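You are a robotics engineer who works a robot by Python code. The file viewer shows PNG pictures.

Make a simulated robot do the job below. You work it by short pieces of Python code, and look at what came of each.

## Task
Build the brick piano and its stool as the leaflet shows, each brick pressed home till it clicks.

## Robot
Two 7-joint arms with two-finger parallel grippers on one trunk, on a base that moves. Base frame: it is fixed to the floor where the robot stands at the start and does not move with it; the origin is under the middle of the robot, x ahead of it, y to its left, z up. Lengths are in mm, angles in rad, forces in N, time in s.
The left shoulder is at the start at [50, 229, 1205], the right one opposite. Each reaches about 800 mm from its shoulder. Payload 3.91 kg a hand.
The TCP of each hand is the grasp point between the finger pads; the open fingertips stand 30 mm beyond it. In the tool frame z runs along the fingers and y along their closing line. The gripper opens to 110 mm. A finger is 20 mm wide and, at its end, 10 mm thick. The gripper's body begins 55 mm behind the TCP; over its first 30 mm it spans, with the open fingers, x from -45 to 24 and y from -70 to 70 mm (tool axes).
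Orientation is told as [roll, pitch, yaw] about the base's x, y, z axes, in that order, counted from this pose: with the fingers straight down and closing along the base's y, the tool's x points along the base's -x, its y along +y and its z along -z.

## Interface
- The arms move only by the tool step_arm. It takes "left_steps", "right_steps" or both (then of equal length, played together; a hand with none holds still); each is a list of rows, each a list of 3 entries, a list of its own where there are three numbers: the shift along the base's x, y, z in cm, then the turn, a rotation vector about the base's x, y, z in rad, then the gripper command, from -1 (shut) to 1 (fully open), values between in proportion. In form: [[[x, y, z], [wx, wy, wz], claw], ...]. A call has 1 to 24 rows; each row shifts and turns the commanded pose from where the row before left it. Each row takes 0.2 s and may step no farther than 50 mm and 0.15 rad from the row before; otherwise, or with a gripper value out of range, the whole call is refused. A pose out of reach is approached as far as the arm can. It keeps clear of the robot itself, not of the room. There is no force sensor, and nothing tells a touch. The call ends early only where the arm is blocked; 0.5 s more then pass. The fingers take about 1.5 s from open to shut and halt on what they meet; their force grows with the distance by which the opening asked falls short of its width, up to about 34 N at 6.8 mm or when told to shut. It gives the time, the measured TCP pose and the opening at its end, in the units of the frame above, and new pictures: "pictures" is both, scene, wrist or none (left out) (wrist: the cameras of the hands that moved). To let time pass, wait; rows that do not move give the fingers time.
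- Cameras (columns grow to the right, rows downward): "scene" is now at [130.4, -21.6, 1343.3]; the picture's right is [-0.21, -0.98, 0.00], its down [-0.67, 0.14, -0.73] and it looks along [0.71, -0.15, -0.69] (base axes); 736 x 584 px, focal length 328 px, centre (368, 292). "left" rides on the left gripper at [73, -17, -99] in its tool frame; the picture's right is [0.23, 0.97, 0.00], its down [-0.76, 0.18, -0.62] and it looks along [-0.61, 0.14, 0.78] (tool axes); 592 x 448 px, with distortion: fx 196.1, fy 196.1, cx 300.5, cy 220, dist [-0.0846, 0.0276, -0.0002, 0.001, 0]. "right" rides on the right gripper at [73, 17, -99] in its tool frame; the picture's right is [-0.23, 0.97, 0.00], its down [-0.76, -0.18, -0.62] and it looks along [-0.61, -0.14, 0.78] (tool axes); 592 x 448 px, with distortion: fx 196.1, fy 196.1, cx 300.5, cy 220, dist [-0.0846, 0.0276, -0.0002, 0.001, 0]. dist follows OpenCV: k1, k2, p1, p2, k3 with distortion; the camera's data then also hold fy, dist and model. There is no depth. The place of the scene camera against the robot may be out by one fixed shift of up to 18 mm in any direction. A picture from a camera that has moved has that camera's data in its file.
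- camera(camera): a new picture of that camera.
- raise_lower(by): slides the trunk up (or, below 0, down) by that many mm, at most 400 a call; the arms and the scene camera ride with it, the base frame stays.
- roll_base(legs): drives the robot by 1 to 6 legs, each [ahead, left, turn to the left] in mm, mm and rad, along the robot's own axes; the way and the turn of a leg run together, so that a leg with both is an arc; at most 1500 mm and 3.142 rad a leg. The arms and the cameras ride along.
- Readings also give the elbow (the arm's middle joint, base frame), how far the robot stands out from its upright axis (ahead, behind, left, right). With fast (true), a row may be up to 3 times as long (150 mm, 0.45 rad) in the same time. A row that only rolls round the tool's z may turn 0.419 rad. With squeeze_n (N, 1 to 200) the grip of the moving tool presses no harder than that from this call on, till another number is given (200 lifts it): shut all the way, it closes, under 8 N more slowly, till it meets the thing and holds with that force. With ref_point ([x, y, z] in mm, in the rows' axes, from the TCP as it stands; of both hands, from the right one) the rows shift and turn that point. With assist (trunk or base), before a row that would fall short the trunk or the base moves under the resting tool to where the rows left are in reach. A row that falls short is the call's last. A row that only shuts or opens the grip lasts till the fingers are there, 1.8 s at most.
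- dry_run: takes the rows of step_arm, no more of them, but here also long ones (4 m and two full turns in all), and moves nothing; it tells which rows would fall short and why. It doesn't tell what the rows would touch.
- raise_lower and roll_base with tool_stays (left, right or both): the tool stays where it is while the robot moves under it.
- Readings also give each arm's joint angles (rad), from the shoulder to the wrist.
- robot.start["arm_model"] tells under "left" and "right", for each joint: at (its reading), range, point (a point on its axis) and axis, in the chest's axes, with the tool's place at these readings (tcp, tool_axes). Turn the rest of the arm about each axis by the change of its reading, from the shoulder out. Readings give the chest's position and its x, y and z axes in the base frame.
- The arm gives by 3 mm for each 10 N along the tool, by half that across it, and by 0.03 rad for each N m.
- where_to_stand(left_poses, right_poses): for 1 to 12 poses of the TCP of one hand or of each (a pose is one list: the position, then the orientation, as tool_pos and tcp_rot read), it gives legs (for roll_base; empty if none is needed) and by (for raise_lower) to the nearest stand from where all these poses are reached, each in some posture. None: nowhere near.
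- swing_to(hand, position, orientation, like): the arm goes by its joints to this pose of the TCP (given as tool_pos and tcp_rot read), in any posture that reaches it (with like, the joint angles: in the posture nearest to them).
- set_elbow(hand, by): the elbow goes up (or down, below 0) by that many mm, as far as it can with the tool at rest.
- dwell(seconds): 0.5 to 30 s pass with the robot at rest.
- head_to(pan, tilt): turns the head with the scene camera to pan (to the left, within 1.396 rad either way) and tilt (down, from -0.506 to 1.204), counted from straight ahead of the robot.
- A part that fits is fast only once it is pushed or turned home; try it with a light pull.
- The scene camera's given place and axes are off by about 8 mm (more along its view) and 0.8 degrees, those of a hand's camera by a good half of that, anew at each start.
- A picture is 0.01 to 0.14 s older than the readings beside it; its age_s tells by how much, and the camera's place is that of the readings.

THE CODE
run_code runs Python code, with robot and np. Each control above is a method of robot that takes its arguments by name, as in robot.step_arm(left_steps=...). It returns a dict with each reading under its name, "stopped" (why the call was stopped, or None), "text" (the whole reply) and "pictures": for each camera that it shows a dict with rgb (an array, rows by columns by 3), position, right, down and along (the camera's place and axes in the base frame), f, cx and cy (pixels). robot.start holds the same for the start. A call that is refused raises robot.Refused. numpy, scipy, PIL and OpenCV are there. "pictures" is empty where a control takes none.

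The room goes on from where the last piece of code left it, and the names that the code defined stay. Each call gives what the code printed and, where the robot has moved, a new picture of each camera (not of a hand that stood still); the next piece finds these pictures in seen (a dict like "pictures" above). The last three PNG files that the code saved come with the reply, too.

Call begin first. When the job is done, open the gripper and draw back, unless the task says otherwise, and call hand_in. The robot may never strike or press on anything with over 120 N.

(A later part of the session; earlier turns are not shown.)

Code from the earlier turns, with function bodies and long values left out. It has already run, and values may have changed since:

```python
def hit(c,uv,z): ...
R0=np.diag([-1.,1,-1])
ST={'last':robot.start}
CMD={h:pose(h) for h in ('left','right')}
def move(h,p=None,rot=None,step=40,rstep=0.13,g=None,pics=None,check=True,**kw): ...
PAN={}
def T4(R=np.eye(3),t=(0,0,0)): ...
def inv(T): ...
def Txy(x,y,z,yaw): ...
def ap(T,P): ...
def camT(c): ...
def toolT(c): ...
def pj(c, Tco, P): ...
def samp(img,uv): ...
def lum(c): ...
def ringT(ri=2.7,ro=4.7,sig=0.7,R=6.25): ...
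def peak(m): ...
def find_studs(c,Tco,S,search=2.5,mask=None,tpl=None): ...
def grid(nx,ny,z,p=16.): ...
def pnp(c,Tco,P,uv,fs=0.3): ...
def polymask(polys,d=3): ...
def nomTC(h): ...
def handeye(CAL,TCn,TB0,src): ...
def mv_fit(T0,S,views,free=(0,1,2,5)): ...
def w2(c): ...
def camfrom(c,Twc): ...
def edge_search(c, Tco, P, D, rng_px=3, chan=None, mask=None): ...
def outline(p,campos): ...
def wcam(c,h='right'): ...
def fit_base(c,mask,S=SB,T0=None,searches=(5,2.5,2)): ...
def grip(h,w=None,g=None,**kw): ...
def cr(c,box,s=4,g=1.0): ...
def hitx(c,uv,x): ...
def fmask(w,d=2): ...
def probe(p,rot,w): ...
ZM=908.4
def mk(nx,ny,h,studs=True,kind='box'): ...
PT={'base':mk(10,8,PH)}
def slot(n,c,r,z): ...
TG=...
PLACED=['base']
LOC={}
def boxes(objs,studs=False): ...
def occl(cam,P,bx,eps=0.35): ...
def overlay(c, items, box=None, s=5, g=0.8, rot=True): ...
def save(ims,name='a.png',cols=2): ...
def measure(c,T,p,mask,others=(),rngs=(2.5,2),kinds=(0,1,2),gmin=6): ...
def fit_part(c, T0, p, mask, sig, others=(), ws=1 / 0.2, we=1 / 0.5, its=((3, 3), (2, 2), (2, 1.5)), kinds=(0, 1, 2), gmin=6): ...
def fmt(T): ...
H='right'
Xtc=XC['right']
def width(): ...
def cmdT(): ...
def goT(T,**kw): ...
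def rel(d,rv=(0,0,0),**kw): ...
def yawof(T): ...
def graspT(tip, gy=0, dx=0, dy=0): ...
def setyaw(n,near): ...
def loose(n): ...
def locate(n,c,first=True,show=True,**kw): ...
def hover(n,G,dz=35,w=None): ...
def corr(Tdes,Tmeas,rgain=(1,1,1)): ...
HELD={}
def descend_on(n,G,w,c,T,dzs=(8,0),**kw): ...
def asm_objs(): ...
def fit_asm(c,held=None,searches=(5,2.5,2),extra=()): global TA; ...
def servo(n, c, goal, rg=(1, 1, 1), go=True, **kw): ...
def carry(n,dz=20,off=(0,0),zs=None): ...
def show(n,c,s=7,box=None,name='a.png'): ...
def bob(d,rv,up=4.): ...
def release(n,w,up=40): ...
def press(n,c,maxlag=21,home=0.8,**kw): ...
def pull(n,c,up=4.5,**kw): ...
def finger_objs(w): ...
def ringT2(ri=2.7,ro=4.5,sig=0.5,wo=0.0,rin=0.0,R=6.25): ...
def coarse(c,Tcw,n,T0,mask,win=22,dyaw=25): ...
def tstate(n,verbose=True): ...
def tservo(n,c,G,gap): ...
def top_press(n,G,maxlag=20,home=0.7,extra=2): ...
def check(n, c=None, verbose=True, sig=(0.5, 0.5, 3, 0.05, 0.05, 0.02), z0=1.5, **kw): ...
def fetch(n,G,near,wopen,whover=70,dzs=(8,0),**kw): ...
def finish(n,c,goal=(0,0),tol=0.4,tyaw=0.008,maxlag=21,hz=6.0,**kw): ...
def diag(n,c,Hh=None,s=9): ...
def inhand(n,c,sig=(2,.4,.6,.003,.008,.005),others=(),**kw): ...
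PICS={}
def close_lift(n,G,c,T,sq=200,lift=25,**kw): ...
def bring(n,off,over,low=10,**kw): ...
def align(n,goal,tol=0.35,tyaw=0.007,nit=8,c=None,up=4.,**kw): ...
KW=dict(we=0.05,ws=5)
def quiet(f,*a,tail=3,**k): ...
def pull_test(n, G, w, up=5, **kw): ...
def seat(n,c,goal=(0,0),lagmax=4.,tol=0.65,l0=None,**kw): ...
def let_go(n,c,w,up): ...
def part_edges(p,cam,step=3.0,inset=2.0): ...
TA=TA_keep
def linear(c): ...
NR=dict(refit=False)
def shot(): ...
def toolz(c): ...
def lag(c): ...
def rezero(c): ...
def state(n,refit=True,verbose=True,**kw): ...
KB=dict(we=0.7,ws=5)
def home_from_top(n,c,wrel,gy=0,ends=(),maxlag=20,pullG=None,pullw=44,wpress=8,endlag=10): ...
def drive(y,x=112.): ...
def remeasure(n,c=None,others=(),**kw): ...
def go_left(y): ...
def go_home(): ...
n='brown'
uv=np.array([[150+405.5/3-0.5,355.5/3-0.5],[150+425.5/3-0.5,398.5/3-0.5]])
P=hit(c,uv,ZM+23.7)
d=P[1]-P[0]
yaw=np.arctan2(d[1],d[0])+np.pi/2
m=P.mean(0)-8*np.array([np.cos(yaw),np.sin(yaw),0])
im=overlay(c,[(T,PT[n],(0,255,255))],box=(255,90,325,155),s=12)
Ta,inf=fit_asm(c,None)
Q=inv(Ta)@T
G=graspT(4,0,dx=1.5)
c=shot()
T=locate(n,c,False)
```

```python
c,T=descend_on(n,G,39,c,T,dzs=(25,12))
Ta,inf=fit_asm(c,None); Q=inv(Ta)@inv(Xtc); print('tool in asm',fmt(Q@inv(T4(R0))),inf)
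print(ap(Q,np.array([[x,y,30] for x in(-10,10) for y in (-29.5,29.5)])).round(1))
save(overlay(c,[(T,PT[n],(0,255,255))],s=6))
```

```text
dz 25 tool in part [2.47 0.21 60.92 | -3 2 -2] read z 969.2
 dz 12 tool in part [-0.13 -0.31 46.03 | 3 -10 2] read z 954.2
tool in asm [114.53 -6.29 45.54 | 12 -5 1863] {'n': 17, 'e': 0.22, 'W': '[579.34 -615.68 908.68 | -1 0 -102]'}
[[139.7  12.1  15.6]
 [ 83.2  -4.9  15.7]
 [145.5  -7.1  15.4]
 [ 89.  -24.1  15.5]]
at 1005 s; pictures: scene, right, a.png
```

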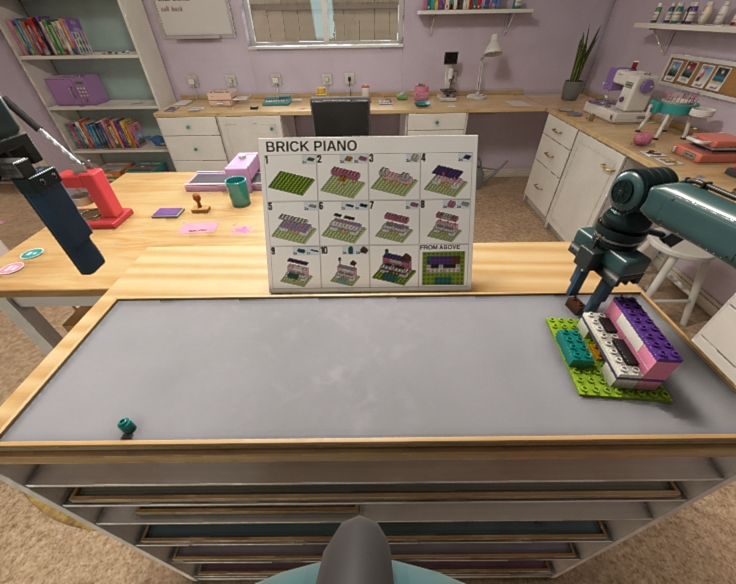

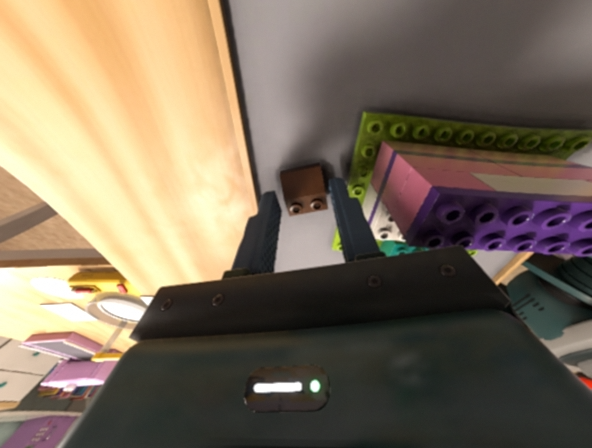

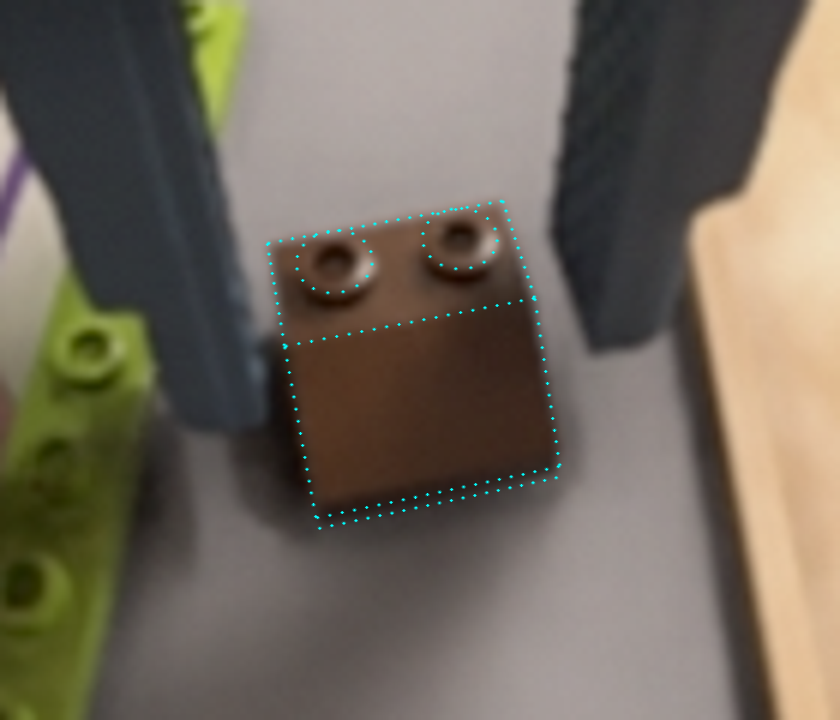

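```python
c,T=descend_on(n,G,39,c,T,dzs=(5,0)); print('lag',lag(c))
Ta,inf=fit_asm(c,None); Q=inv(Ta)@inv(Xtc); print('tool in asm',fmt(Q@inv(T4(R0))),inf)
save(overlay(c,[(T,PT[n],(0,255,255))],s=6))
```

```text
dz 5 tool in part [0.93 -0.28 39.69 | -4 1 -4] read z 947.9
 dz 0 tool in part [1.78 0.08 32.78 | 6 -0 15] read z 940.7
lag 1.1444938131338631
tool in asm [113.72 -4.53 32.14 | 5 2 1870] {'n': 14, 'e': 0.22, 'W': '[579.29 -615.26 908.72 | -3 2 -100]'}
at 1006 s; pictures: scene, right, a.png
```

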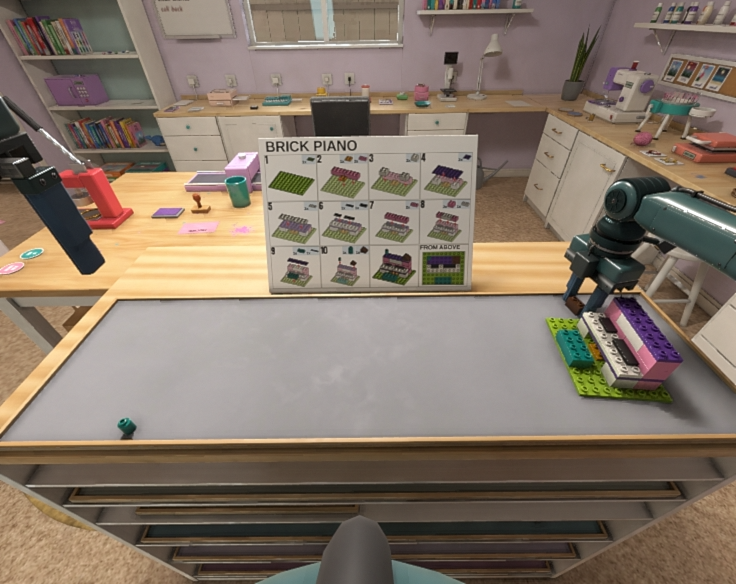

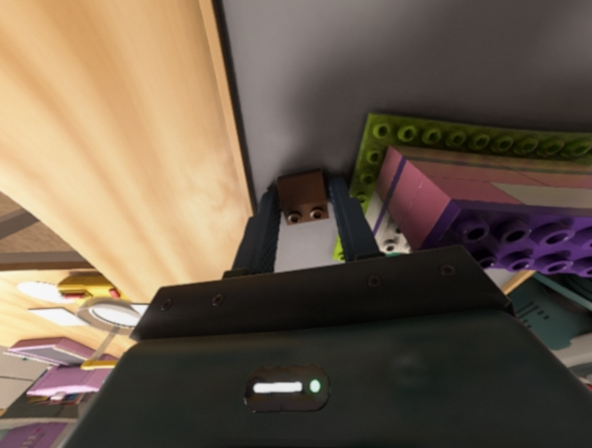

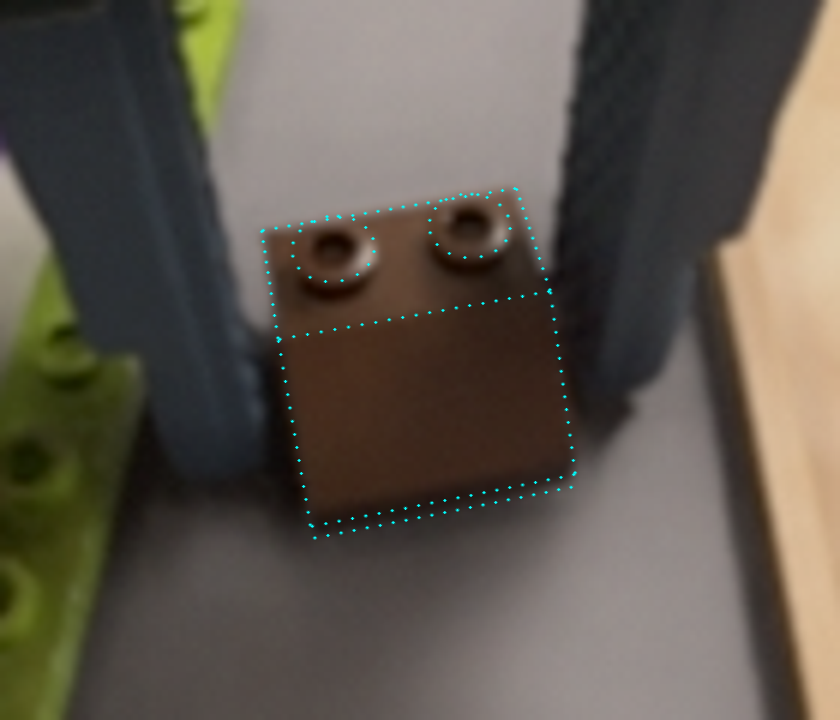

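```python
c=close_lift(n,G,c,T,lift=30)
im1=overlay(c,[(inv(Xtc)@c['Hh'],PT[n],(0,255,255))],s=5)
rel([0,0,1060-CMD[H][0][2]],step=20)
c=shot(); Hh,inf=inhand(n,c); print(fmt(inv(Hh)@inv(T4(R0))),inf)
save([im1,overlay(c,[(inv(Xtc)@Hh,PT[n],(0,255,255))],s=5)])
```

```text
shut: width 30.7 read z 941.2 [1.98 0.25 32.78 | -0 1 0] {'ns': 2, 'es': 0.15, 'ne': 47, 'ee': 0.51}
held: tool in part [1.50 0.51 33.39 | -0 1 -1] {'ns': 2, 'es': 0.15, 'ne': 41, 'ee': 0.3} width 30.6
[1.06 0.51 34.11 | -0 1 -2] {'ns': 2, 'es': 0.06, 'ne': 39, 'ee': 0.22}
at 1009 s; pictures: scene, right, a.png
```

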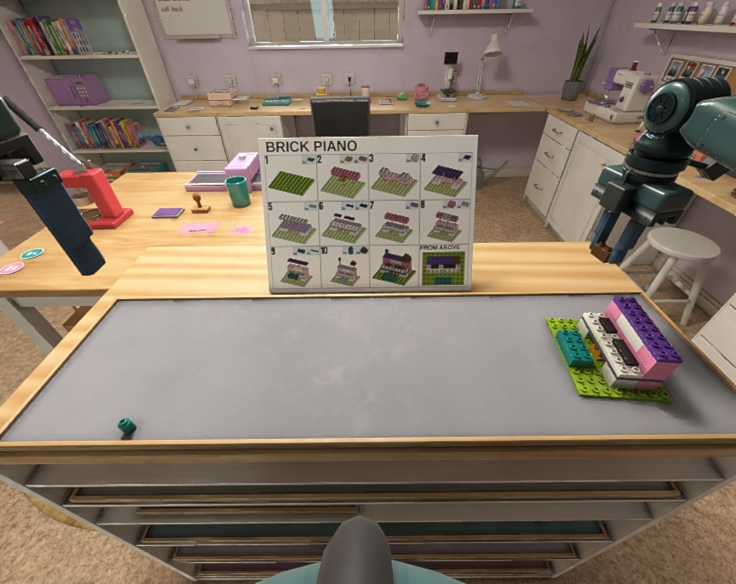

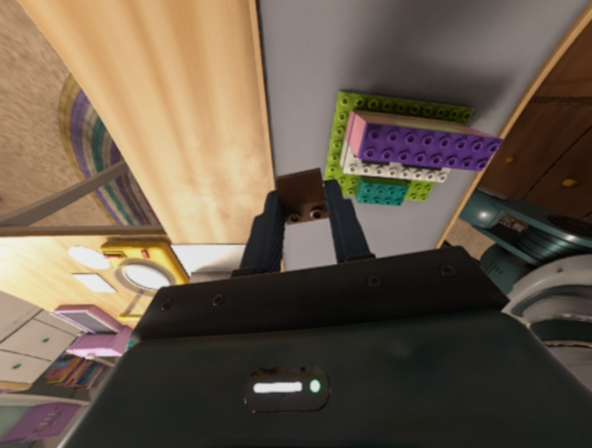

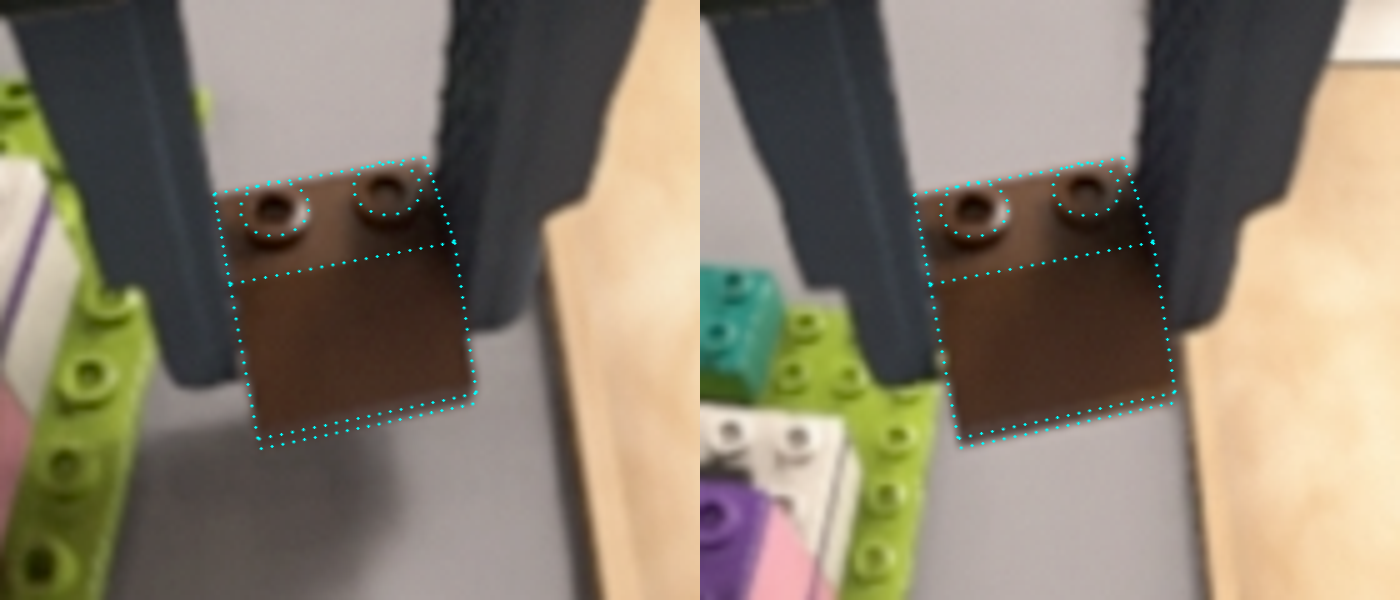

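```python
HELD[n]=inv(Txy(2.1,0.25,32.55,0)@T4(R0))
for cc in (PICS[n][1],PICS[n][2],c):
    Hh,inf=inhand(n,cc,sig=(2,.4,.02,.003,.003,.005),**KW); print(fmt(inv(Hh)@inv(T4(R0))),inf)
KS=dict(sig=(2,.4,.02,.003,.003,.005),**KW)
print(KW,KB,NR)
c=bring(n,(0,0),12,low=12,**KS)
show(n,c,s=5,box=(220,100,420,270));
```

```text
[2.15 0.26 32.55 | -0 -0 -0] {'ns': 2, 'es': 0.15, 'ne': 49, 'ee': 0.53}
[2.14 0.26 32.55 | -0 -0 -0] {'ns': 2, 'es': 0.14, 'ne': 46, 'ee': 0.62}
[2.18 0.25 32.55 | -0 -0 0] {'ns': 2, 'es': 0.15, 'ne': 45, 'ee': 0.82}
{'we': 0.05, 'ws': 5} {'we': 0.7, 'ws': 5} {'refit': False}
E [1.04 0.61 19.46 | -3 0 11] | hand [2.18 -0.05 32.55 | 1 -0 -2] | lag 1.5 | asm 34 0.2 [580.15 -616.67 908.58 | -0 0 -104] (2, 0.09, 44, 0.31)
E [1.43 -1.29 12.27 | -2 0 1] | hand [2.17 -0.06 32.55 | 1 -0 -2] | lag 1.7 | asm 31 0.21 [579.34 -616.59 908.86 | 0 1 -105] (2, 0.1, 45, 0.42)
E [-0.00 0.65 11.25 | 1 0 -2] | hand [2.21 -0.06 32.55 | 1 -0 -2] | lag 0.9 | asm 31 0.2 [578.69 -616.39 908.08 | 0 2 -103] (2, 0.1, 43, 0.29)
at 1016 s; pictures: scene, right, a.png
```

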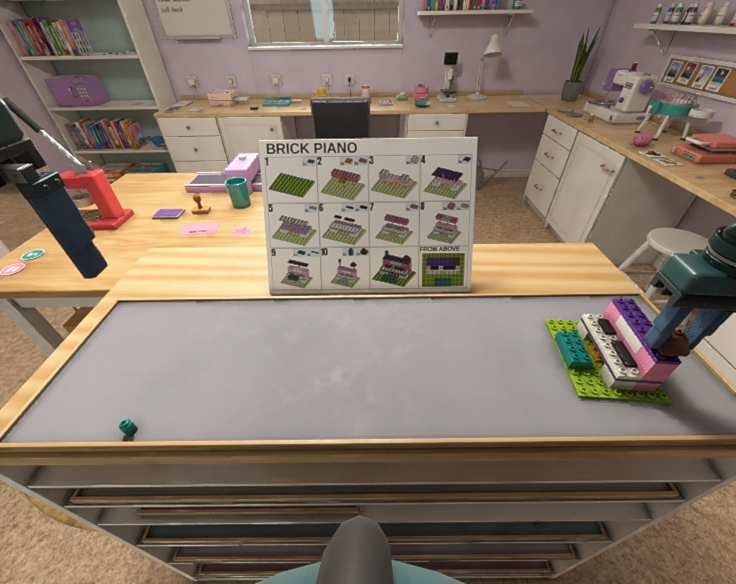

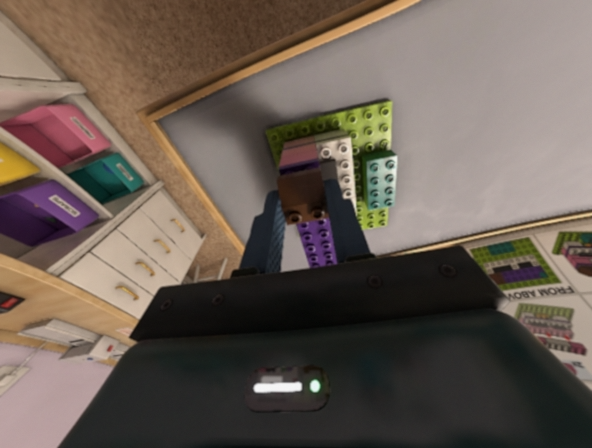

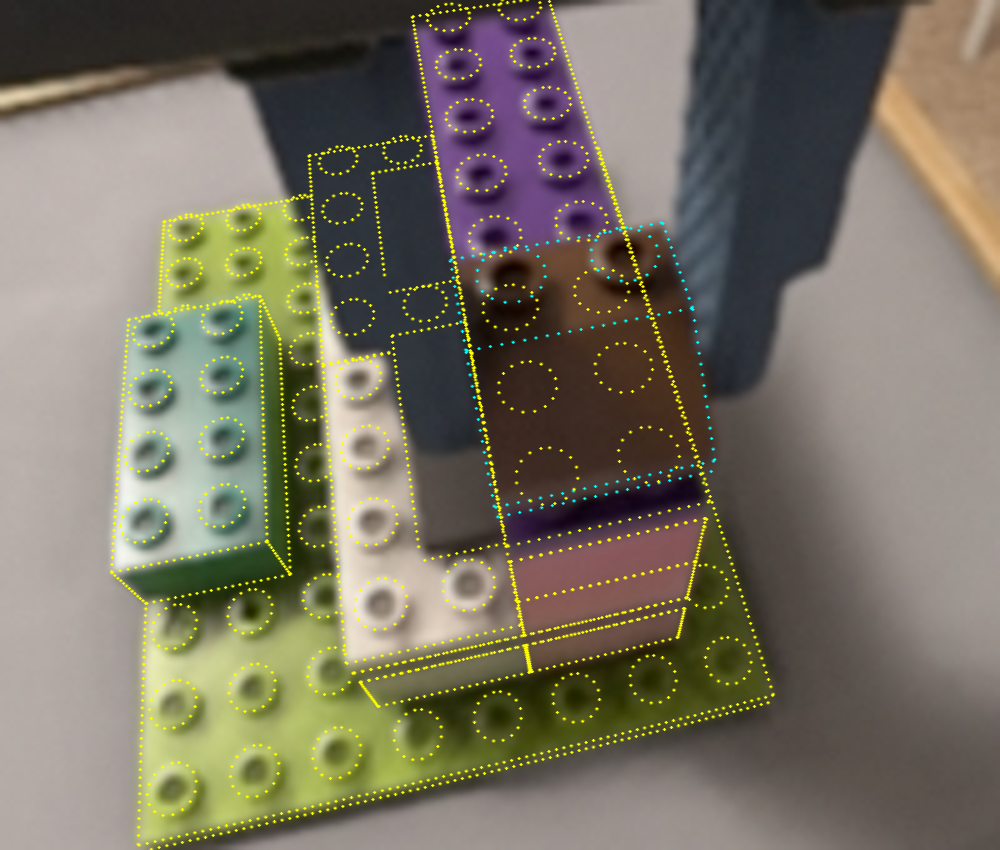

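```python
import os,glob
print(os.getcwd(),sorted(glob.glob('*.png')+glob.glob('*.npy')+glob.glob('*.pkl')))
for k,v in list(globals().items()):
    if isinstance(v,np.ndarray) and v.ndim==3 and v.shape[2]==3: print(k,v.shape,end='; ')
print()
for k,v in list(globals().items()):
    if isinstance(v,dict) and 'rgb' in v: print(k,np.round(v['position']),np.round(v['along'],2),end='; ')
    if isinstance(v,(list,tuple)) and len(v) and isinstance(v[0],dict) and 'rgb' in v[0]: print('LIST',k,len(v),np.round(v[0]['position']),end='; ')
    if isinstance(v,dict) and len(v) and isinstance(next(iter(v.values())),dict) and 'rgb' in next(iter(v.values())): print('DICT',k,list(v.keys()),end='; ')
```

```text
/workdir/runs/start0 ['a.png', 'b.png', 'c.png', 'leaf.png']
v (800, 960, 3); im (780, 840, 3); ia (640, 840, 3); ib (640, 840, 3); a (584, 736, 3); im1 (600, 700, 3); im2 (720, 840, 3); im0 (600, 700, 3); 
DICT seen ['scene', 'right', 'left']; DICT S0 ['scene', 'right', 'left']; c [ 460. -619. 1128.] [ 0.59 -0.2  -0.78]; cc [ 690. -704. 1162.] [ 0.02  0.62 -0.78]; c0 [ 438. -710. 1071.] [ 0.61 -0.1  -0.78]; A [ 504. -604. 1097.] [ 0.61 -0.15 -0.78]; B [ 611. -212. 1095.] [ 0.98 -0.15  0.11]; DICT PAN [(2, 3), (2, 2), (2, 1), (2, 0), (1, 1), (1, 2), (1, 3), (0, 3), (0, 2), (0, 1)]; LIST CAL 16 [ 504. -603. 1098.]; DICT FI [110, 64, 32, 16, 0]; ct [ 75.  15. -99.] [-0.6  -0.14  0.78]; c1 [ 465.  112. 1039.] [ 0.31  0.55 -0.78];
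at 1016 s; pictures: none, as the robot has not moved
```

```python
ims=[]
for k in [(2,1),(2,2),(2,3)]:
    a=PAN[k]['rgb']; ims.append(a)
save(np.vstack([np.hstack(ims[:2]),np.hstack([ims[2],ims[2]*0])]),'a.png')
print([ (k,np.round(PAN[k]['position']),np.round(PAN[k]['along'],2),np.round(PAN[k]['down'],2)) for k in [(2,1),(2,2),(2,3)]])
```

```text
[((2, 1), array([ 635., -159., 1017.]), array([ 0.98, -0.15,  0.11]), array([-0.14, -0.17,  0.98])), ((2, 2), array([ 636., -260., 1015.]), array([ 0.98, -0.15,  0.11]), array([-0.14, -0.17,  0.97])), ((2, 3), array([ 635., -361., 1015.]), array([ 0.98, -0.15,  0.11]), array([-0.14, -0.18,  0.97]))]
at 1016 s; pictures: a.png
```

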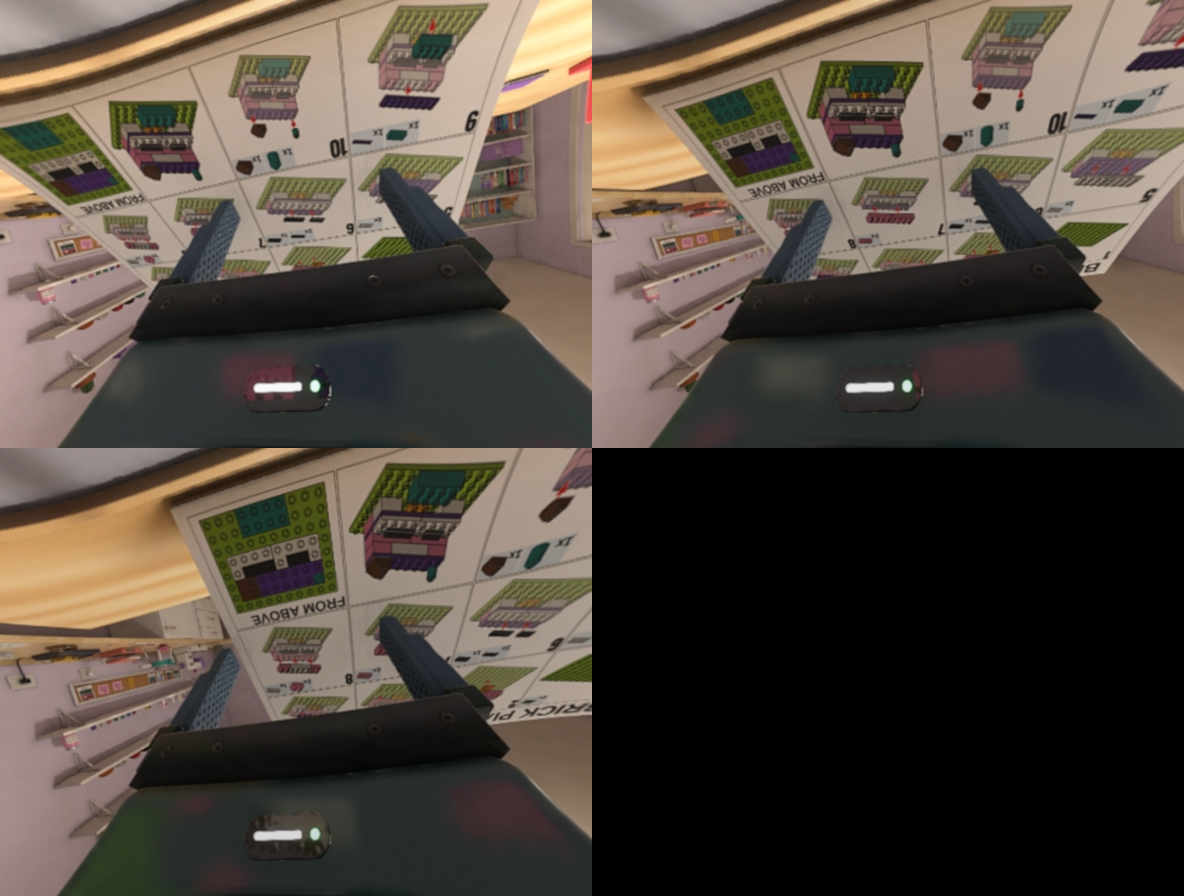

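```python
a=cr(PAN[(2,3)],(190,20,360,180),5,0.65)[::-1,::-1]; b=cr(PAN[(2,2)],(200,45,370,205),5,0.65)[::-1,::-1]
save(np.hstack([a,b]),'a.png')
```

```text
at 1016 s; pictures: a.png
```

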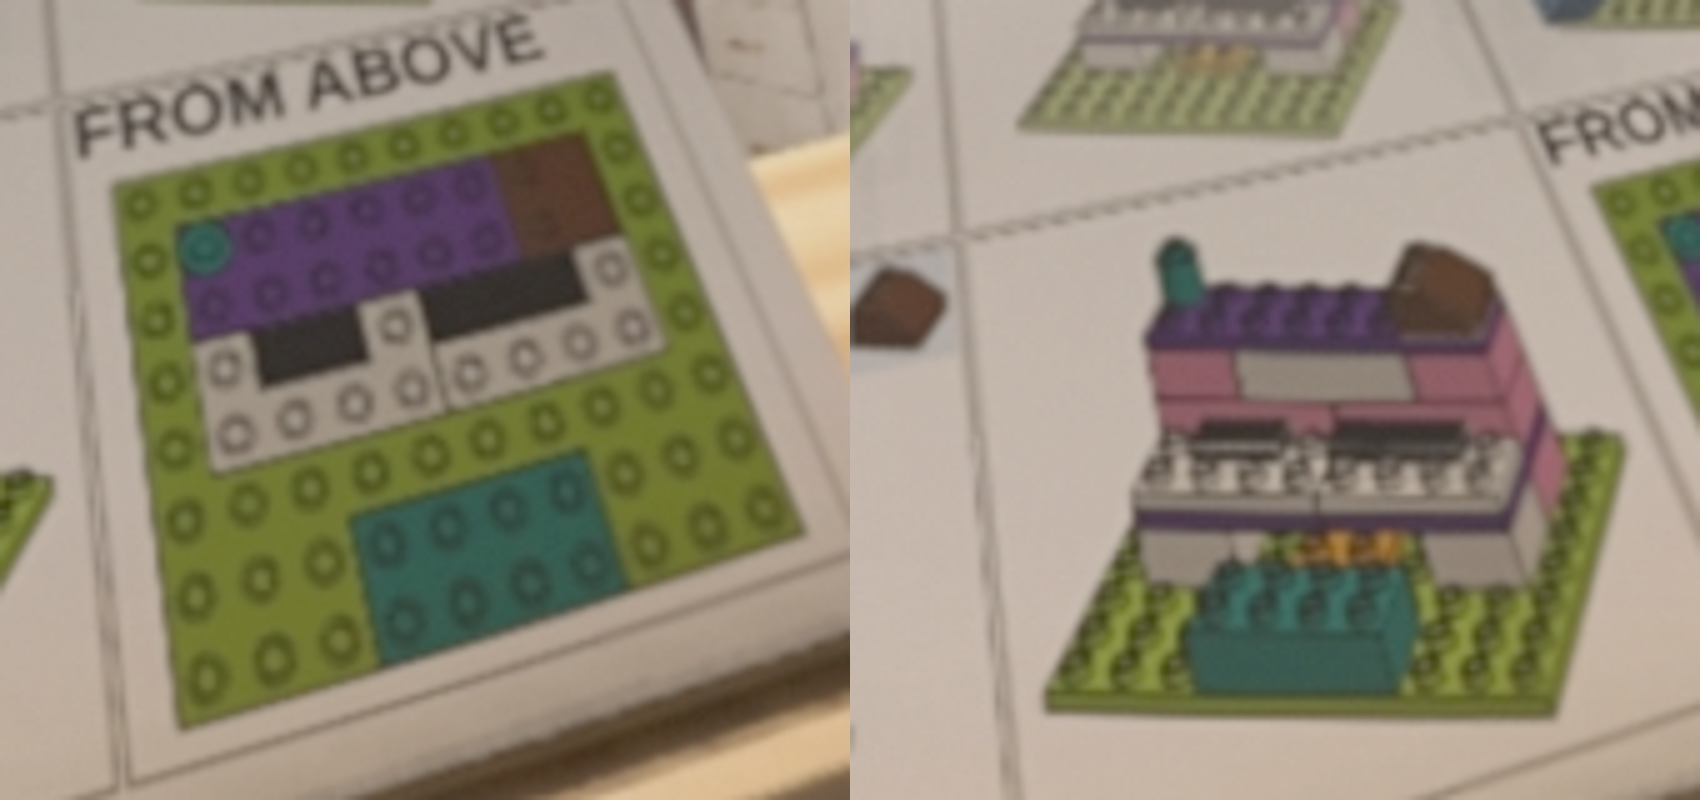

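```python
c=state(n,**KS)
c,ok=align(n,(0,0,6.2),tol=0.4,tyaw=0.008,up=0,nit=8,c=c,**KS); print(ok)
if ok: c=seat(n,c,(0,0),lagmax=3.5,**KS)
show(n,c,s=5,box=(220,100,420,270));
```

```text
E [0.01 0.66 11.28 | 0 0 -2] | hand [2.19 -0.07 32.55 | 1 -0 -2] | lag 1.0 | asm 31 0.2 [578.71 -616.38 908.05 | 0 2 -103] (2, 0.1, 40, 0.33)
E [0.04 -0.18 8.05 | 1 1 -2] | hand [2.22 -0.07 32.55 | 1 -0 -2] | lag 1.3 | asm 31 0.17 [579.39 -616.03 909.04 | 1 -0 -106] (2, 0.1, 38, 0.3)
E [-0.05 0.51 7.06 | 1 1 -2] | hand [2.23 -0.06 32.55 | 1 -0 -1] | lag 1.7 | asm 31 0.21 [579.56 -616.57 909.10 | 1 0 -108] (2, 0.07, 43, 0.25)
E [-0.98 -0.30 5.99 | 1 -1 -2] | hand [2.23 -0.06 32.55 | 1 -0 -1] | lag 1.2 | asm 31 0.2 [579.93 -616.28 908.86 | 0 1 -106] (2, 0.08, 43, 0.58)
E [-1.05 0.33 5.83 | 2 0 -2] | hand [2.23 -0.07 32.55 | 1 -0 -1] | lag 1.0 | asm 30 0.19 [580.34 -616.19 909.04 | -0 0 -107] (2, 0.08, 49, 0.84)
E [0.10 -0.15 5.83 | 1 0 -2] | hand [2.23 -0.07 32.55 | 1 -0 -2] | lag 1.0 | asm 31 0.16 [580.41 -616.65 909.17 | 2 -0 -106] (2, 0.1, 42, 0.27)
True
E [0.17 -0.44 4.92 | 3 -0 -2] | hand [2.25 -0.07 32.55 | 1 -0 -1] | lag 1.4 | asm 31 0.17 [579.48 -616.46 908.71 | 1 1 -105] (2, 0.08, 41, 0.32)
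E [-0.25 0.21 3.63 | 2 -1 -1] | hand [2.25 -0.08 32.55 | 1 -0 -2] | lag 1.4 | asm 31 0.16 [579.15 -616.58 908.62 | 1 1 -107] (2, 0.08, 50, 0.79)
E [-0.21 0.20 3.47 | 1 -1 0] | hand [2.25 -0.07 32.55 | 1 -0 -1] | lag 2.6 | asm 31 0.19 [579.17 -616.57 908.64 | 1 0 -107] (2, 0.07, 50, 0.59)
E [-0.18 0.19 3.28 | 1 -2 -0] | hand [2.27 -0.08 32.55 | 1 -0 -1] | lag 3.7 | asm 31 0.18 [579.07 -616.55 908.70 | 1 0 -107] (2, 0.07, 50, 0.73)
at 1020 s; pictures: scene, right, a.png
```

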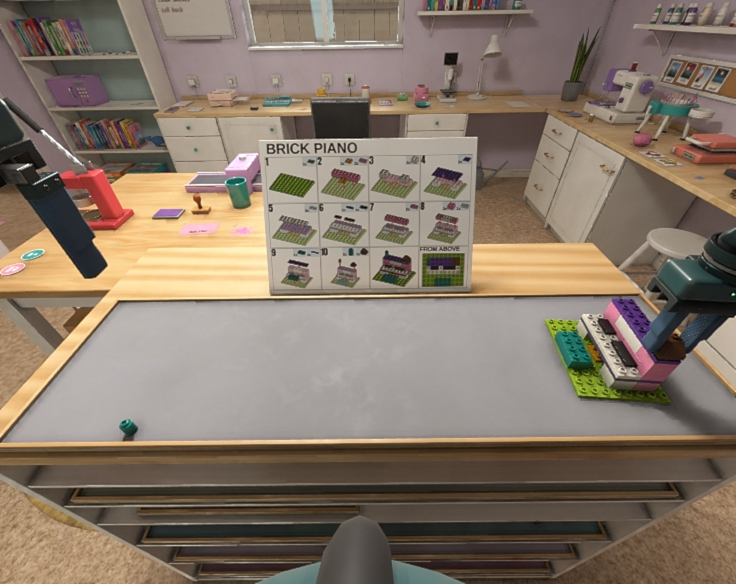

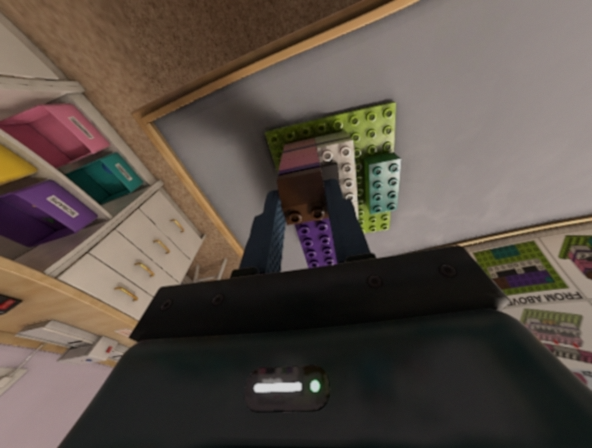

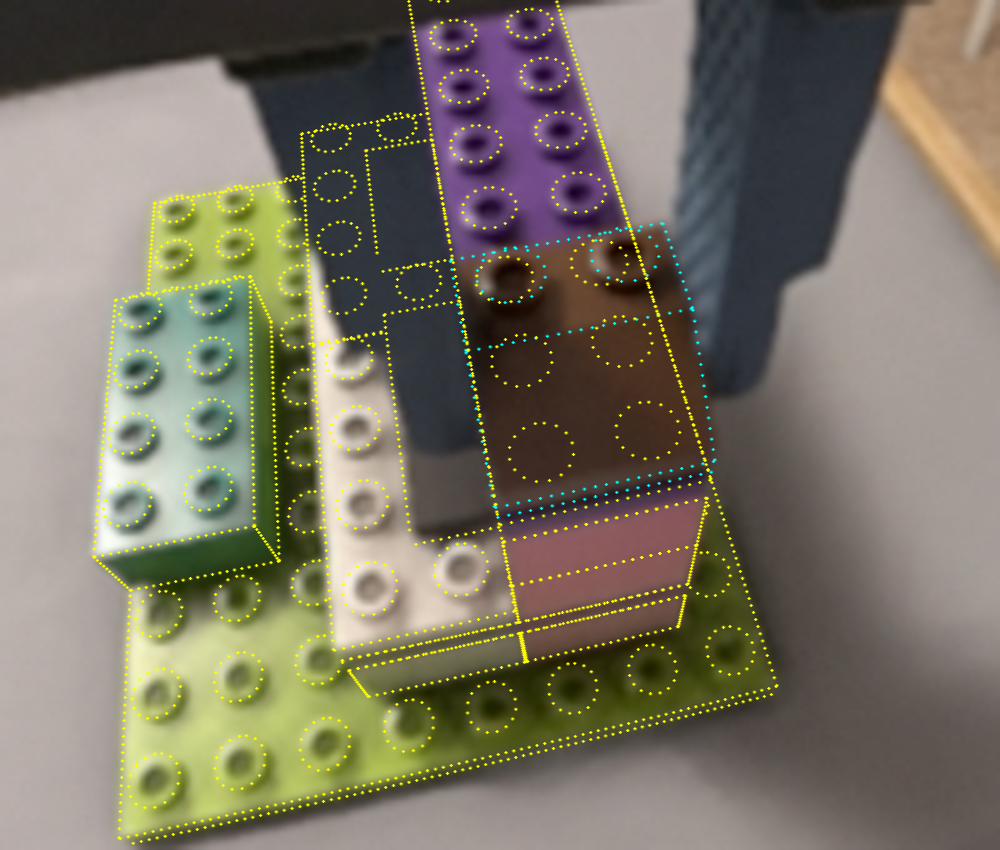

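```python
c,ok=press(n,c,maxlag=14,home=0.7,**KS); print(ok)
if ok: print(pull(n,c,**KS))
c=state(n,**KS); show(n,c,s=5,box=(220,100,420,270));
```

```text
E [-0.19 0.18 1.88 | 2 -2 -0] | hand [2.24 -0.07 32.55 | 1 -0 -1] | lag 5.3 | asm 31 0.15 [579.46 -616.75 908.92 | 1 1 -106] (2, 0.07, 50, 0.68)
E [-0.19 0.20 0.30 | 2 -2 0] | hand [2.22 -0.07 32.55 | 1 -0 -1] | lag 6.7 | asm 30 0.17 [579.77 -615.80 908.98 | 1 -1 -106] (2, 0.08, 35, 0.47)
E [-0.17 0.21 0.26 | 2 -2 0] | hand [2.22 -0.09 32.55 | 1 -0 -1] | lag 8.7 | asm 30 0.16 [579.77 -615.80 909.00 | 1 -1 -105] (2, 0.08, 36, 0.44)
E [-0.14 0.19 0.28 | 2 -2 1] | hand [2.20 -0.08 32.55 | 1 -0 -1] | lag 2.0 | asm 30 0.18 [580.08 -615.86 908.90 | 1 -1 -106] (2, 0.08, 34, 0.47)
True
E [-0.06 0.08 0.53 | 2 -1 0] | hand [2.21 -0.07 32.55 | 1 -0 -1] | lag -2.2 | asm 31 0.22 [579.90 -616.29 911.76 | -0 6 -108] (2, 0.08, 34, 0.41)
pull: hand rose 3.5, part against the model 0.25
True
E [-0.12 0.20 0.31 | 1 -2 1] | hand [2.20 -0.08 32.55 | 1 -0 -1] | lag 3.1 | asm 30 0.18 [580.42 -616.53 908.62 | 1 -0 -108] (2, 0.08, 36, 0.38)
at 1023 s; pictures: scene, right, a.png
```

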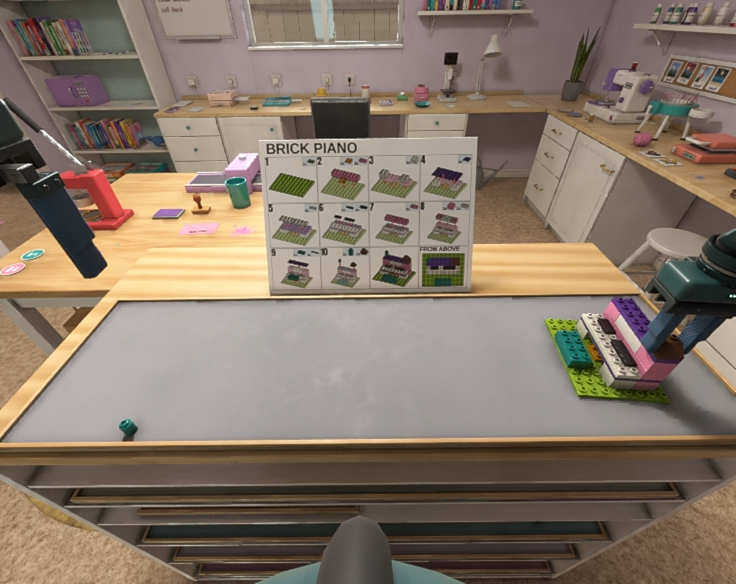

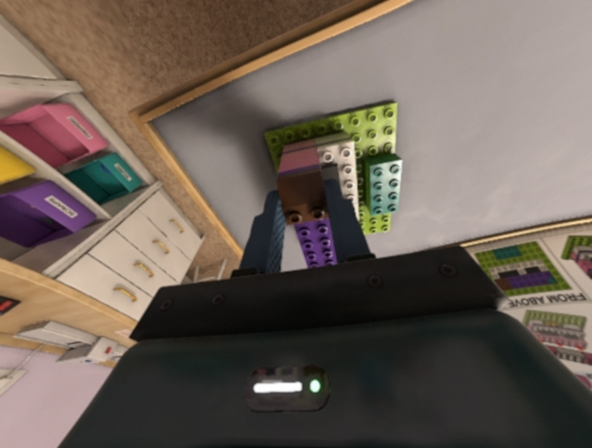

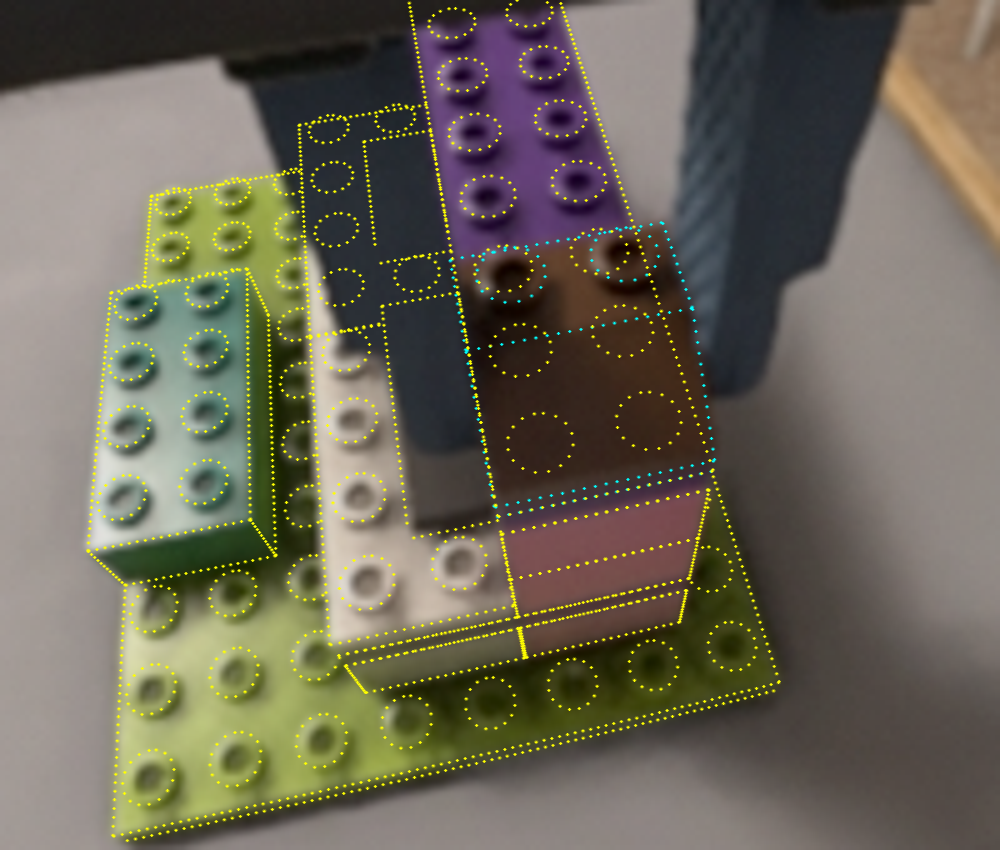

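```python
release(n,50,up=45)
c=check(n,z0=0.3,sig=(.3,.3,3,.01,.01,.02),**KW)
im=show(n,c,s=5,box=(220,60,420,230),name=None)
save(im)
```

```text
check brown [-0.02 -0.15 0.26 | 2 -1 8] {'ns': 2, 'es': 0.07, 'ne': 38, 'ee': 0.24} 34 0.22
at 1026 s; pictures: scene, right, a.png
```

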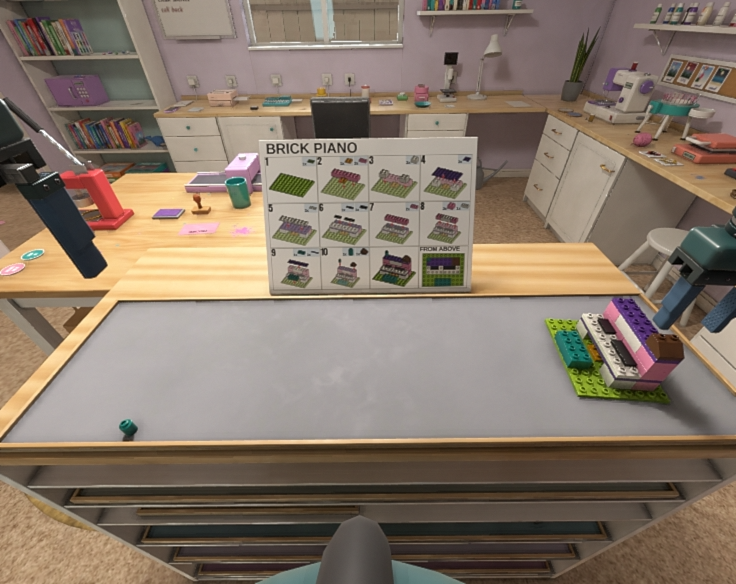

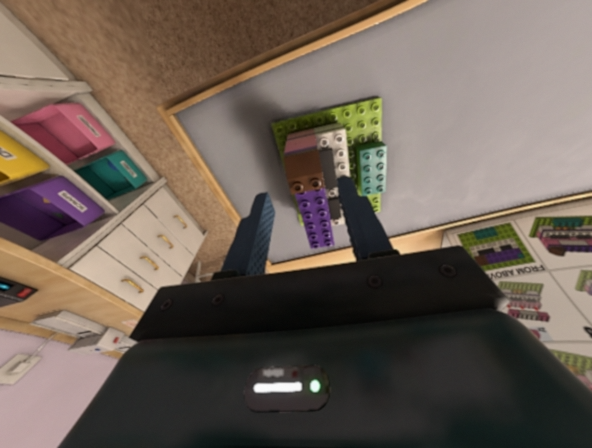

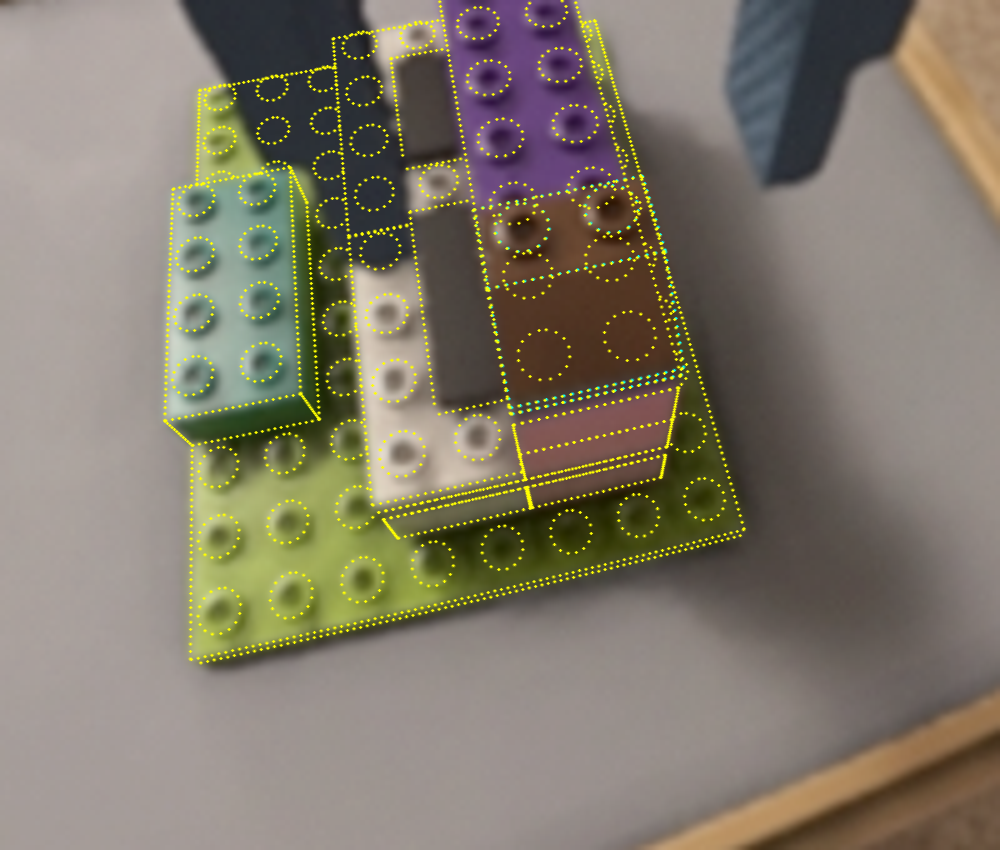

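```python
go_left(140)
n='cyl'; G=graspT(3,0)
hover(n,G,45,w=56); c=shot()
print(pj(c,c['Tcw'],np.array([[465.7,101.1,ZM+23.7]])))
save(cr(c,(240,110,380,230),6,0.8)[::-1,::-1])
```

```text
base at [102.7, 141.8, 0.017]
[[300.96 179.25]]
at 1035 s; pictures: scene, right, left, a.png
```

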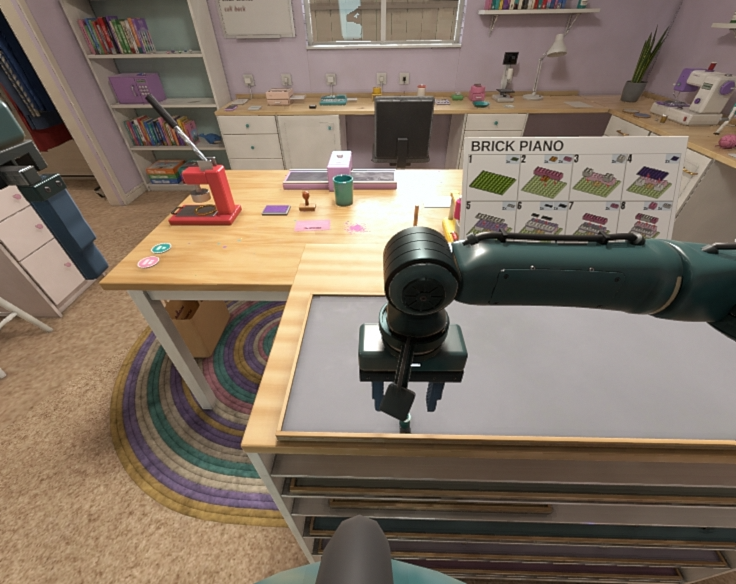

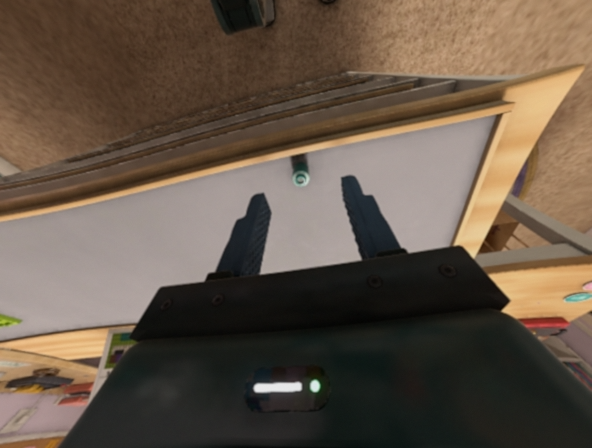

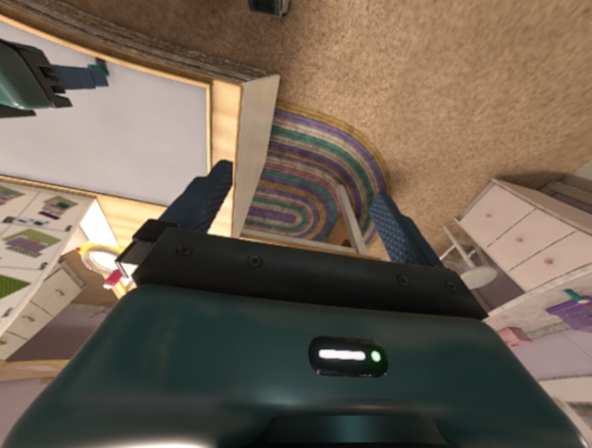

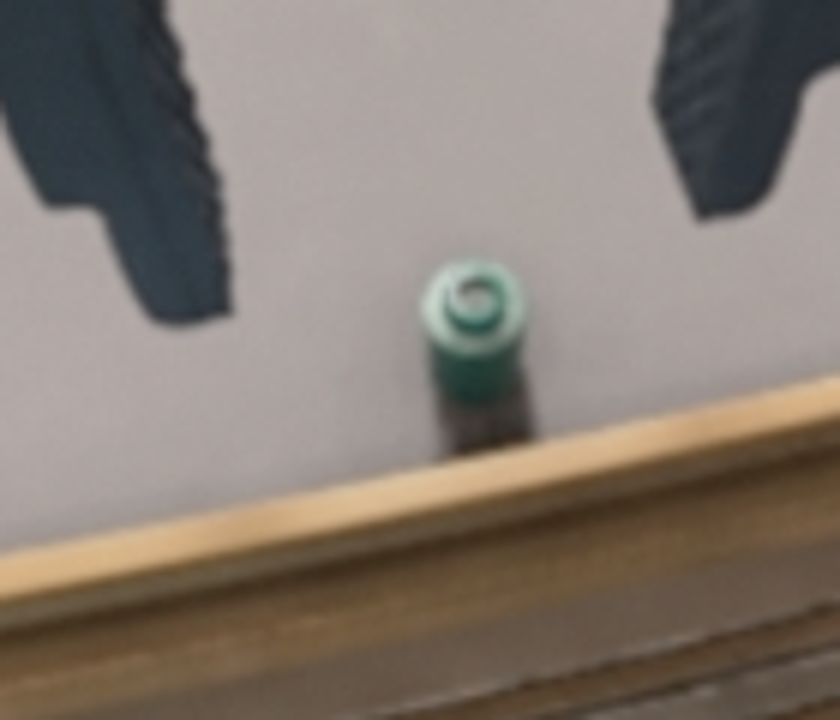

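```python
T=locate(n,c,False); im1=overlay(c,[(T,PT[n],(0,255,255))],box=(270,140,335,205),s=10)
def loc_cyl(c,T):
    W=inv(c['Tcw'])@T; W2=Txy(*W[:3,3],0); LOC[n]=Txy(W[0,3],W[1,3],ZM,0); return c['Tcw']@W2
T=loc_cyl(c,T)
c,T=descend_on(n,G,36,c,T,dzs=(22,)); T=loc_cyl(c,T); print(fmt(LOC[n]))
u=pj(c,T,np.array([[0,0,12.]]))[0].astype(int)
print('rim',hit(c,np.array([[300.,160.]]),ZM))
save([im1,overlay(c,[(T,PT[n],(0,255,255))],box=(u[0]-32,u[1]-32,u[0]+33,u[1]+33),s=10)])
```

```text
cyl at [466.75 100.20 908.49 | 0 1 171] score 0.00 {'ns': 1, 'es': 0.68, 'ne': 31, 'ee': 0.33}
 dz 22 tool in part [2.12 -2.10 52.44 | 3 4 -296] read z 960.9
[467.13 100.51 908.40 | 0 0 0]
rim [[453.43 102.1  908.4 ]]
at 1036 s; pictures: scene, right, a.png
```

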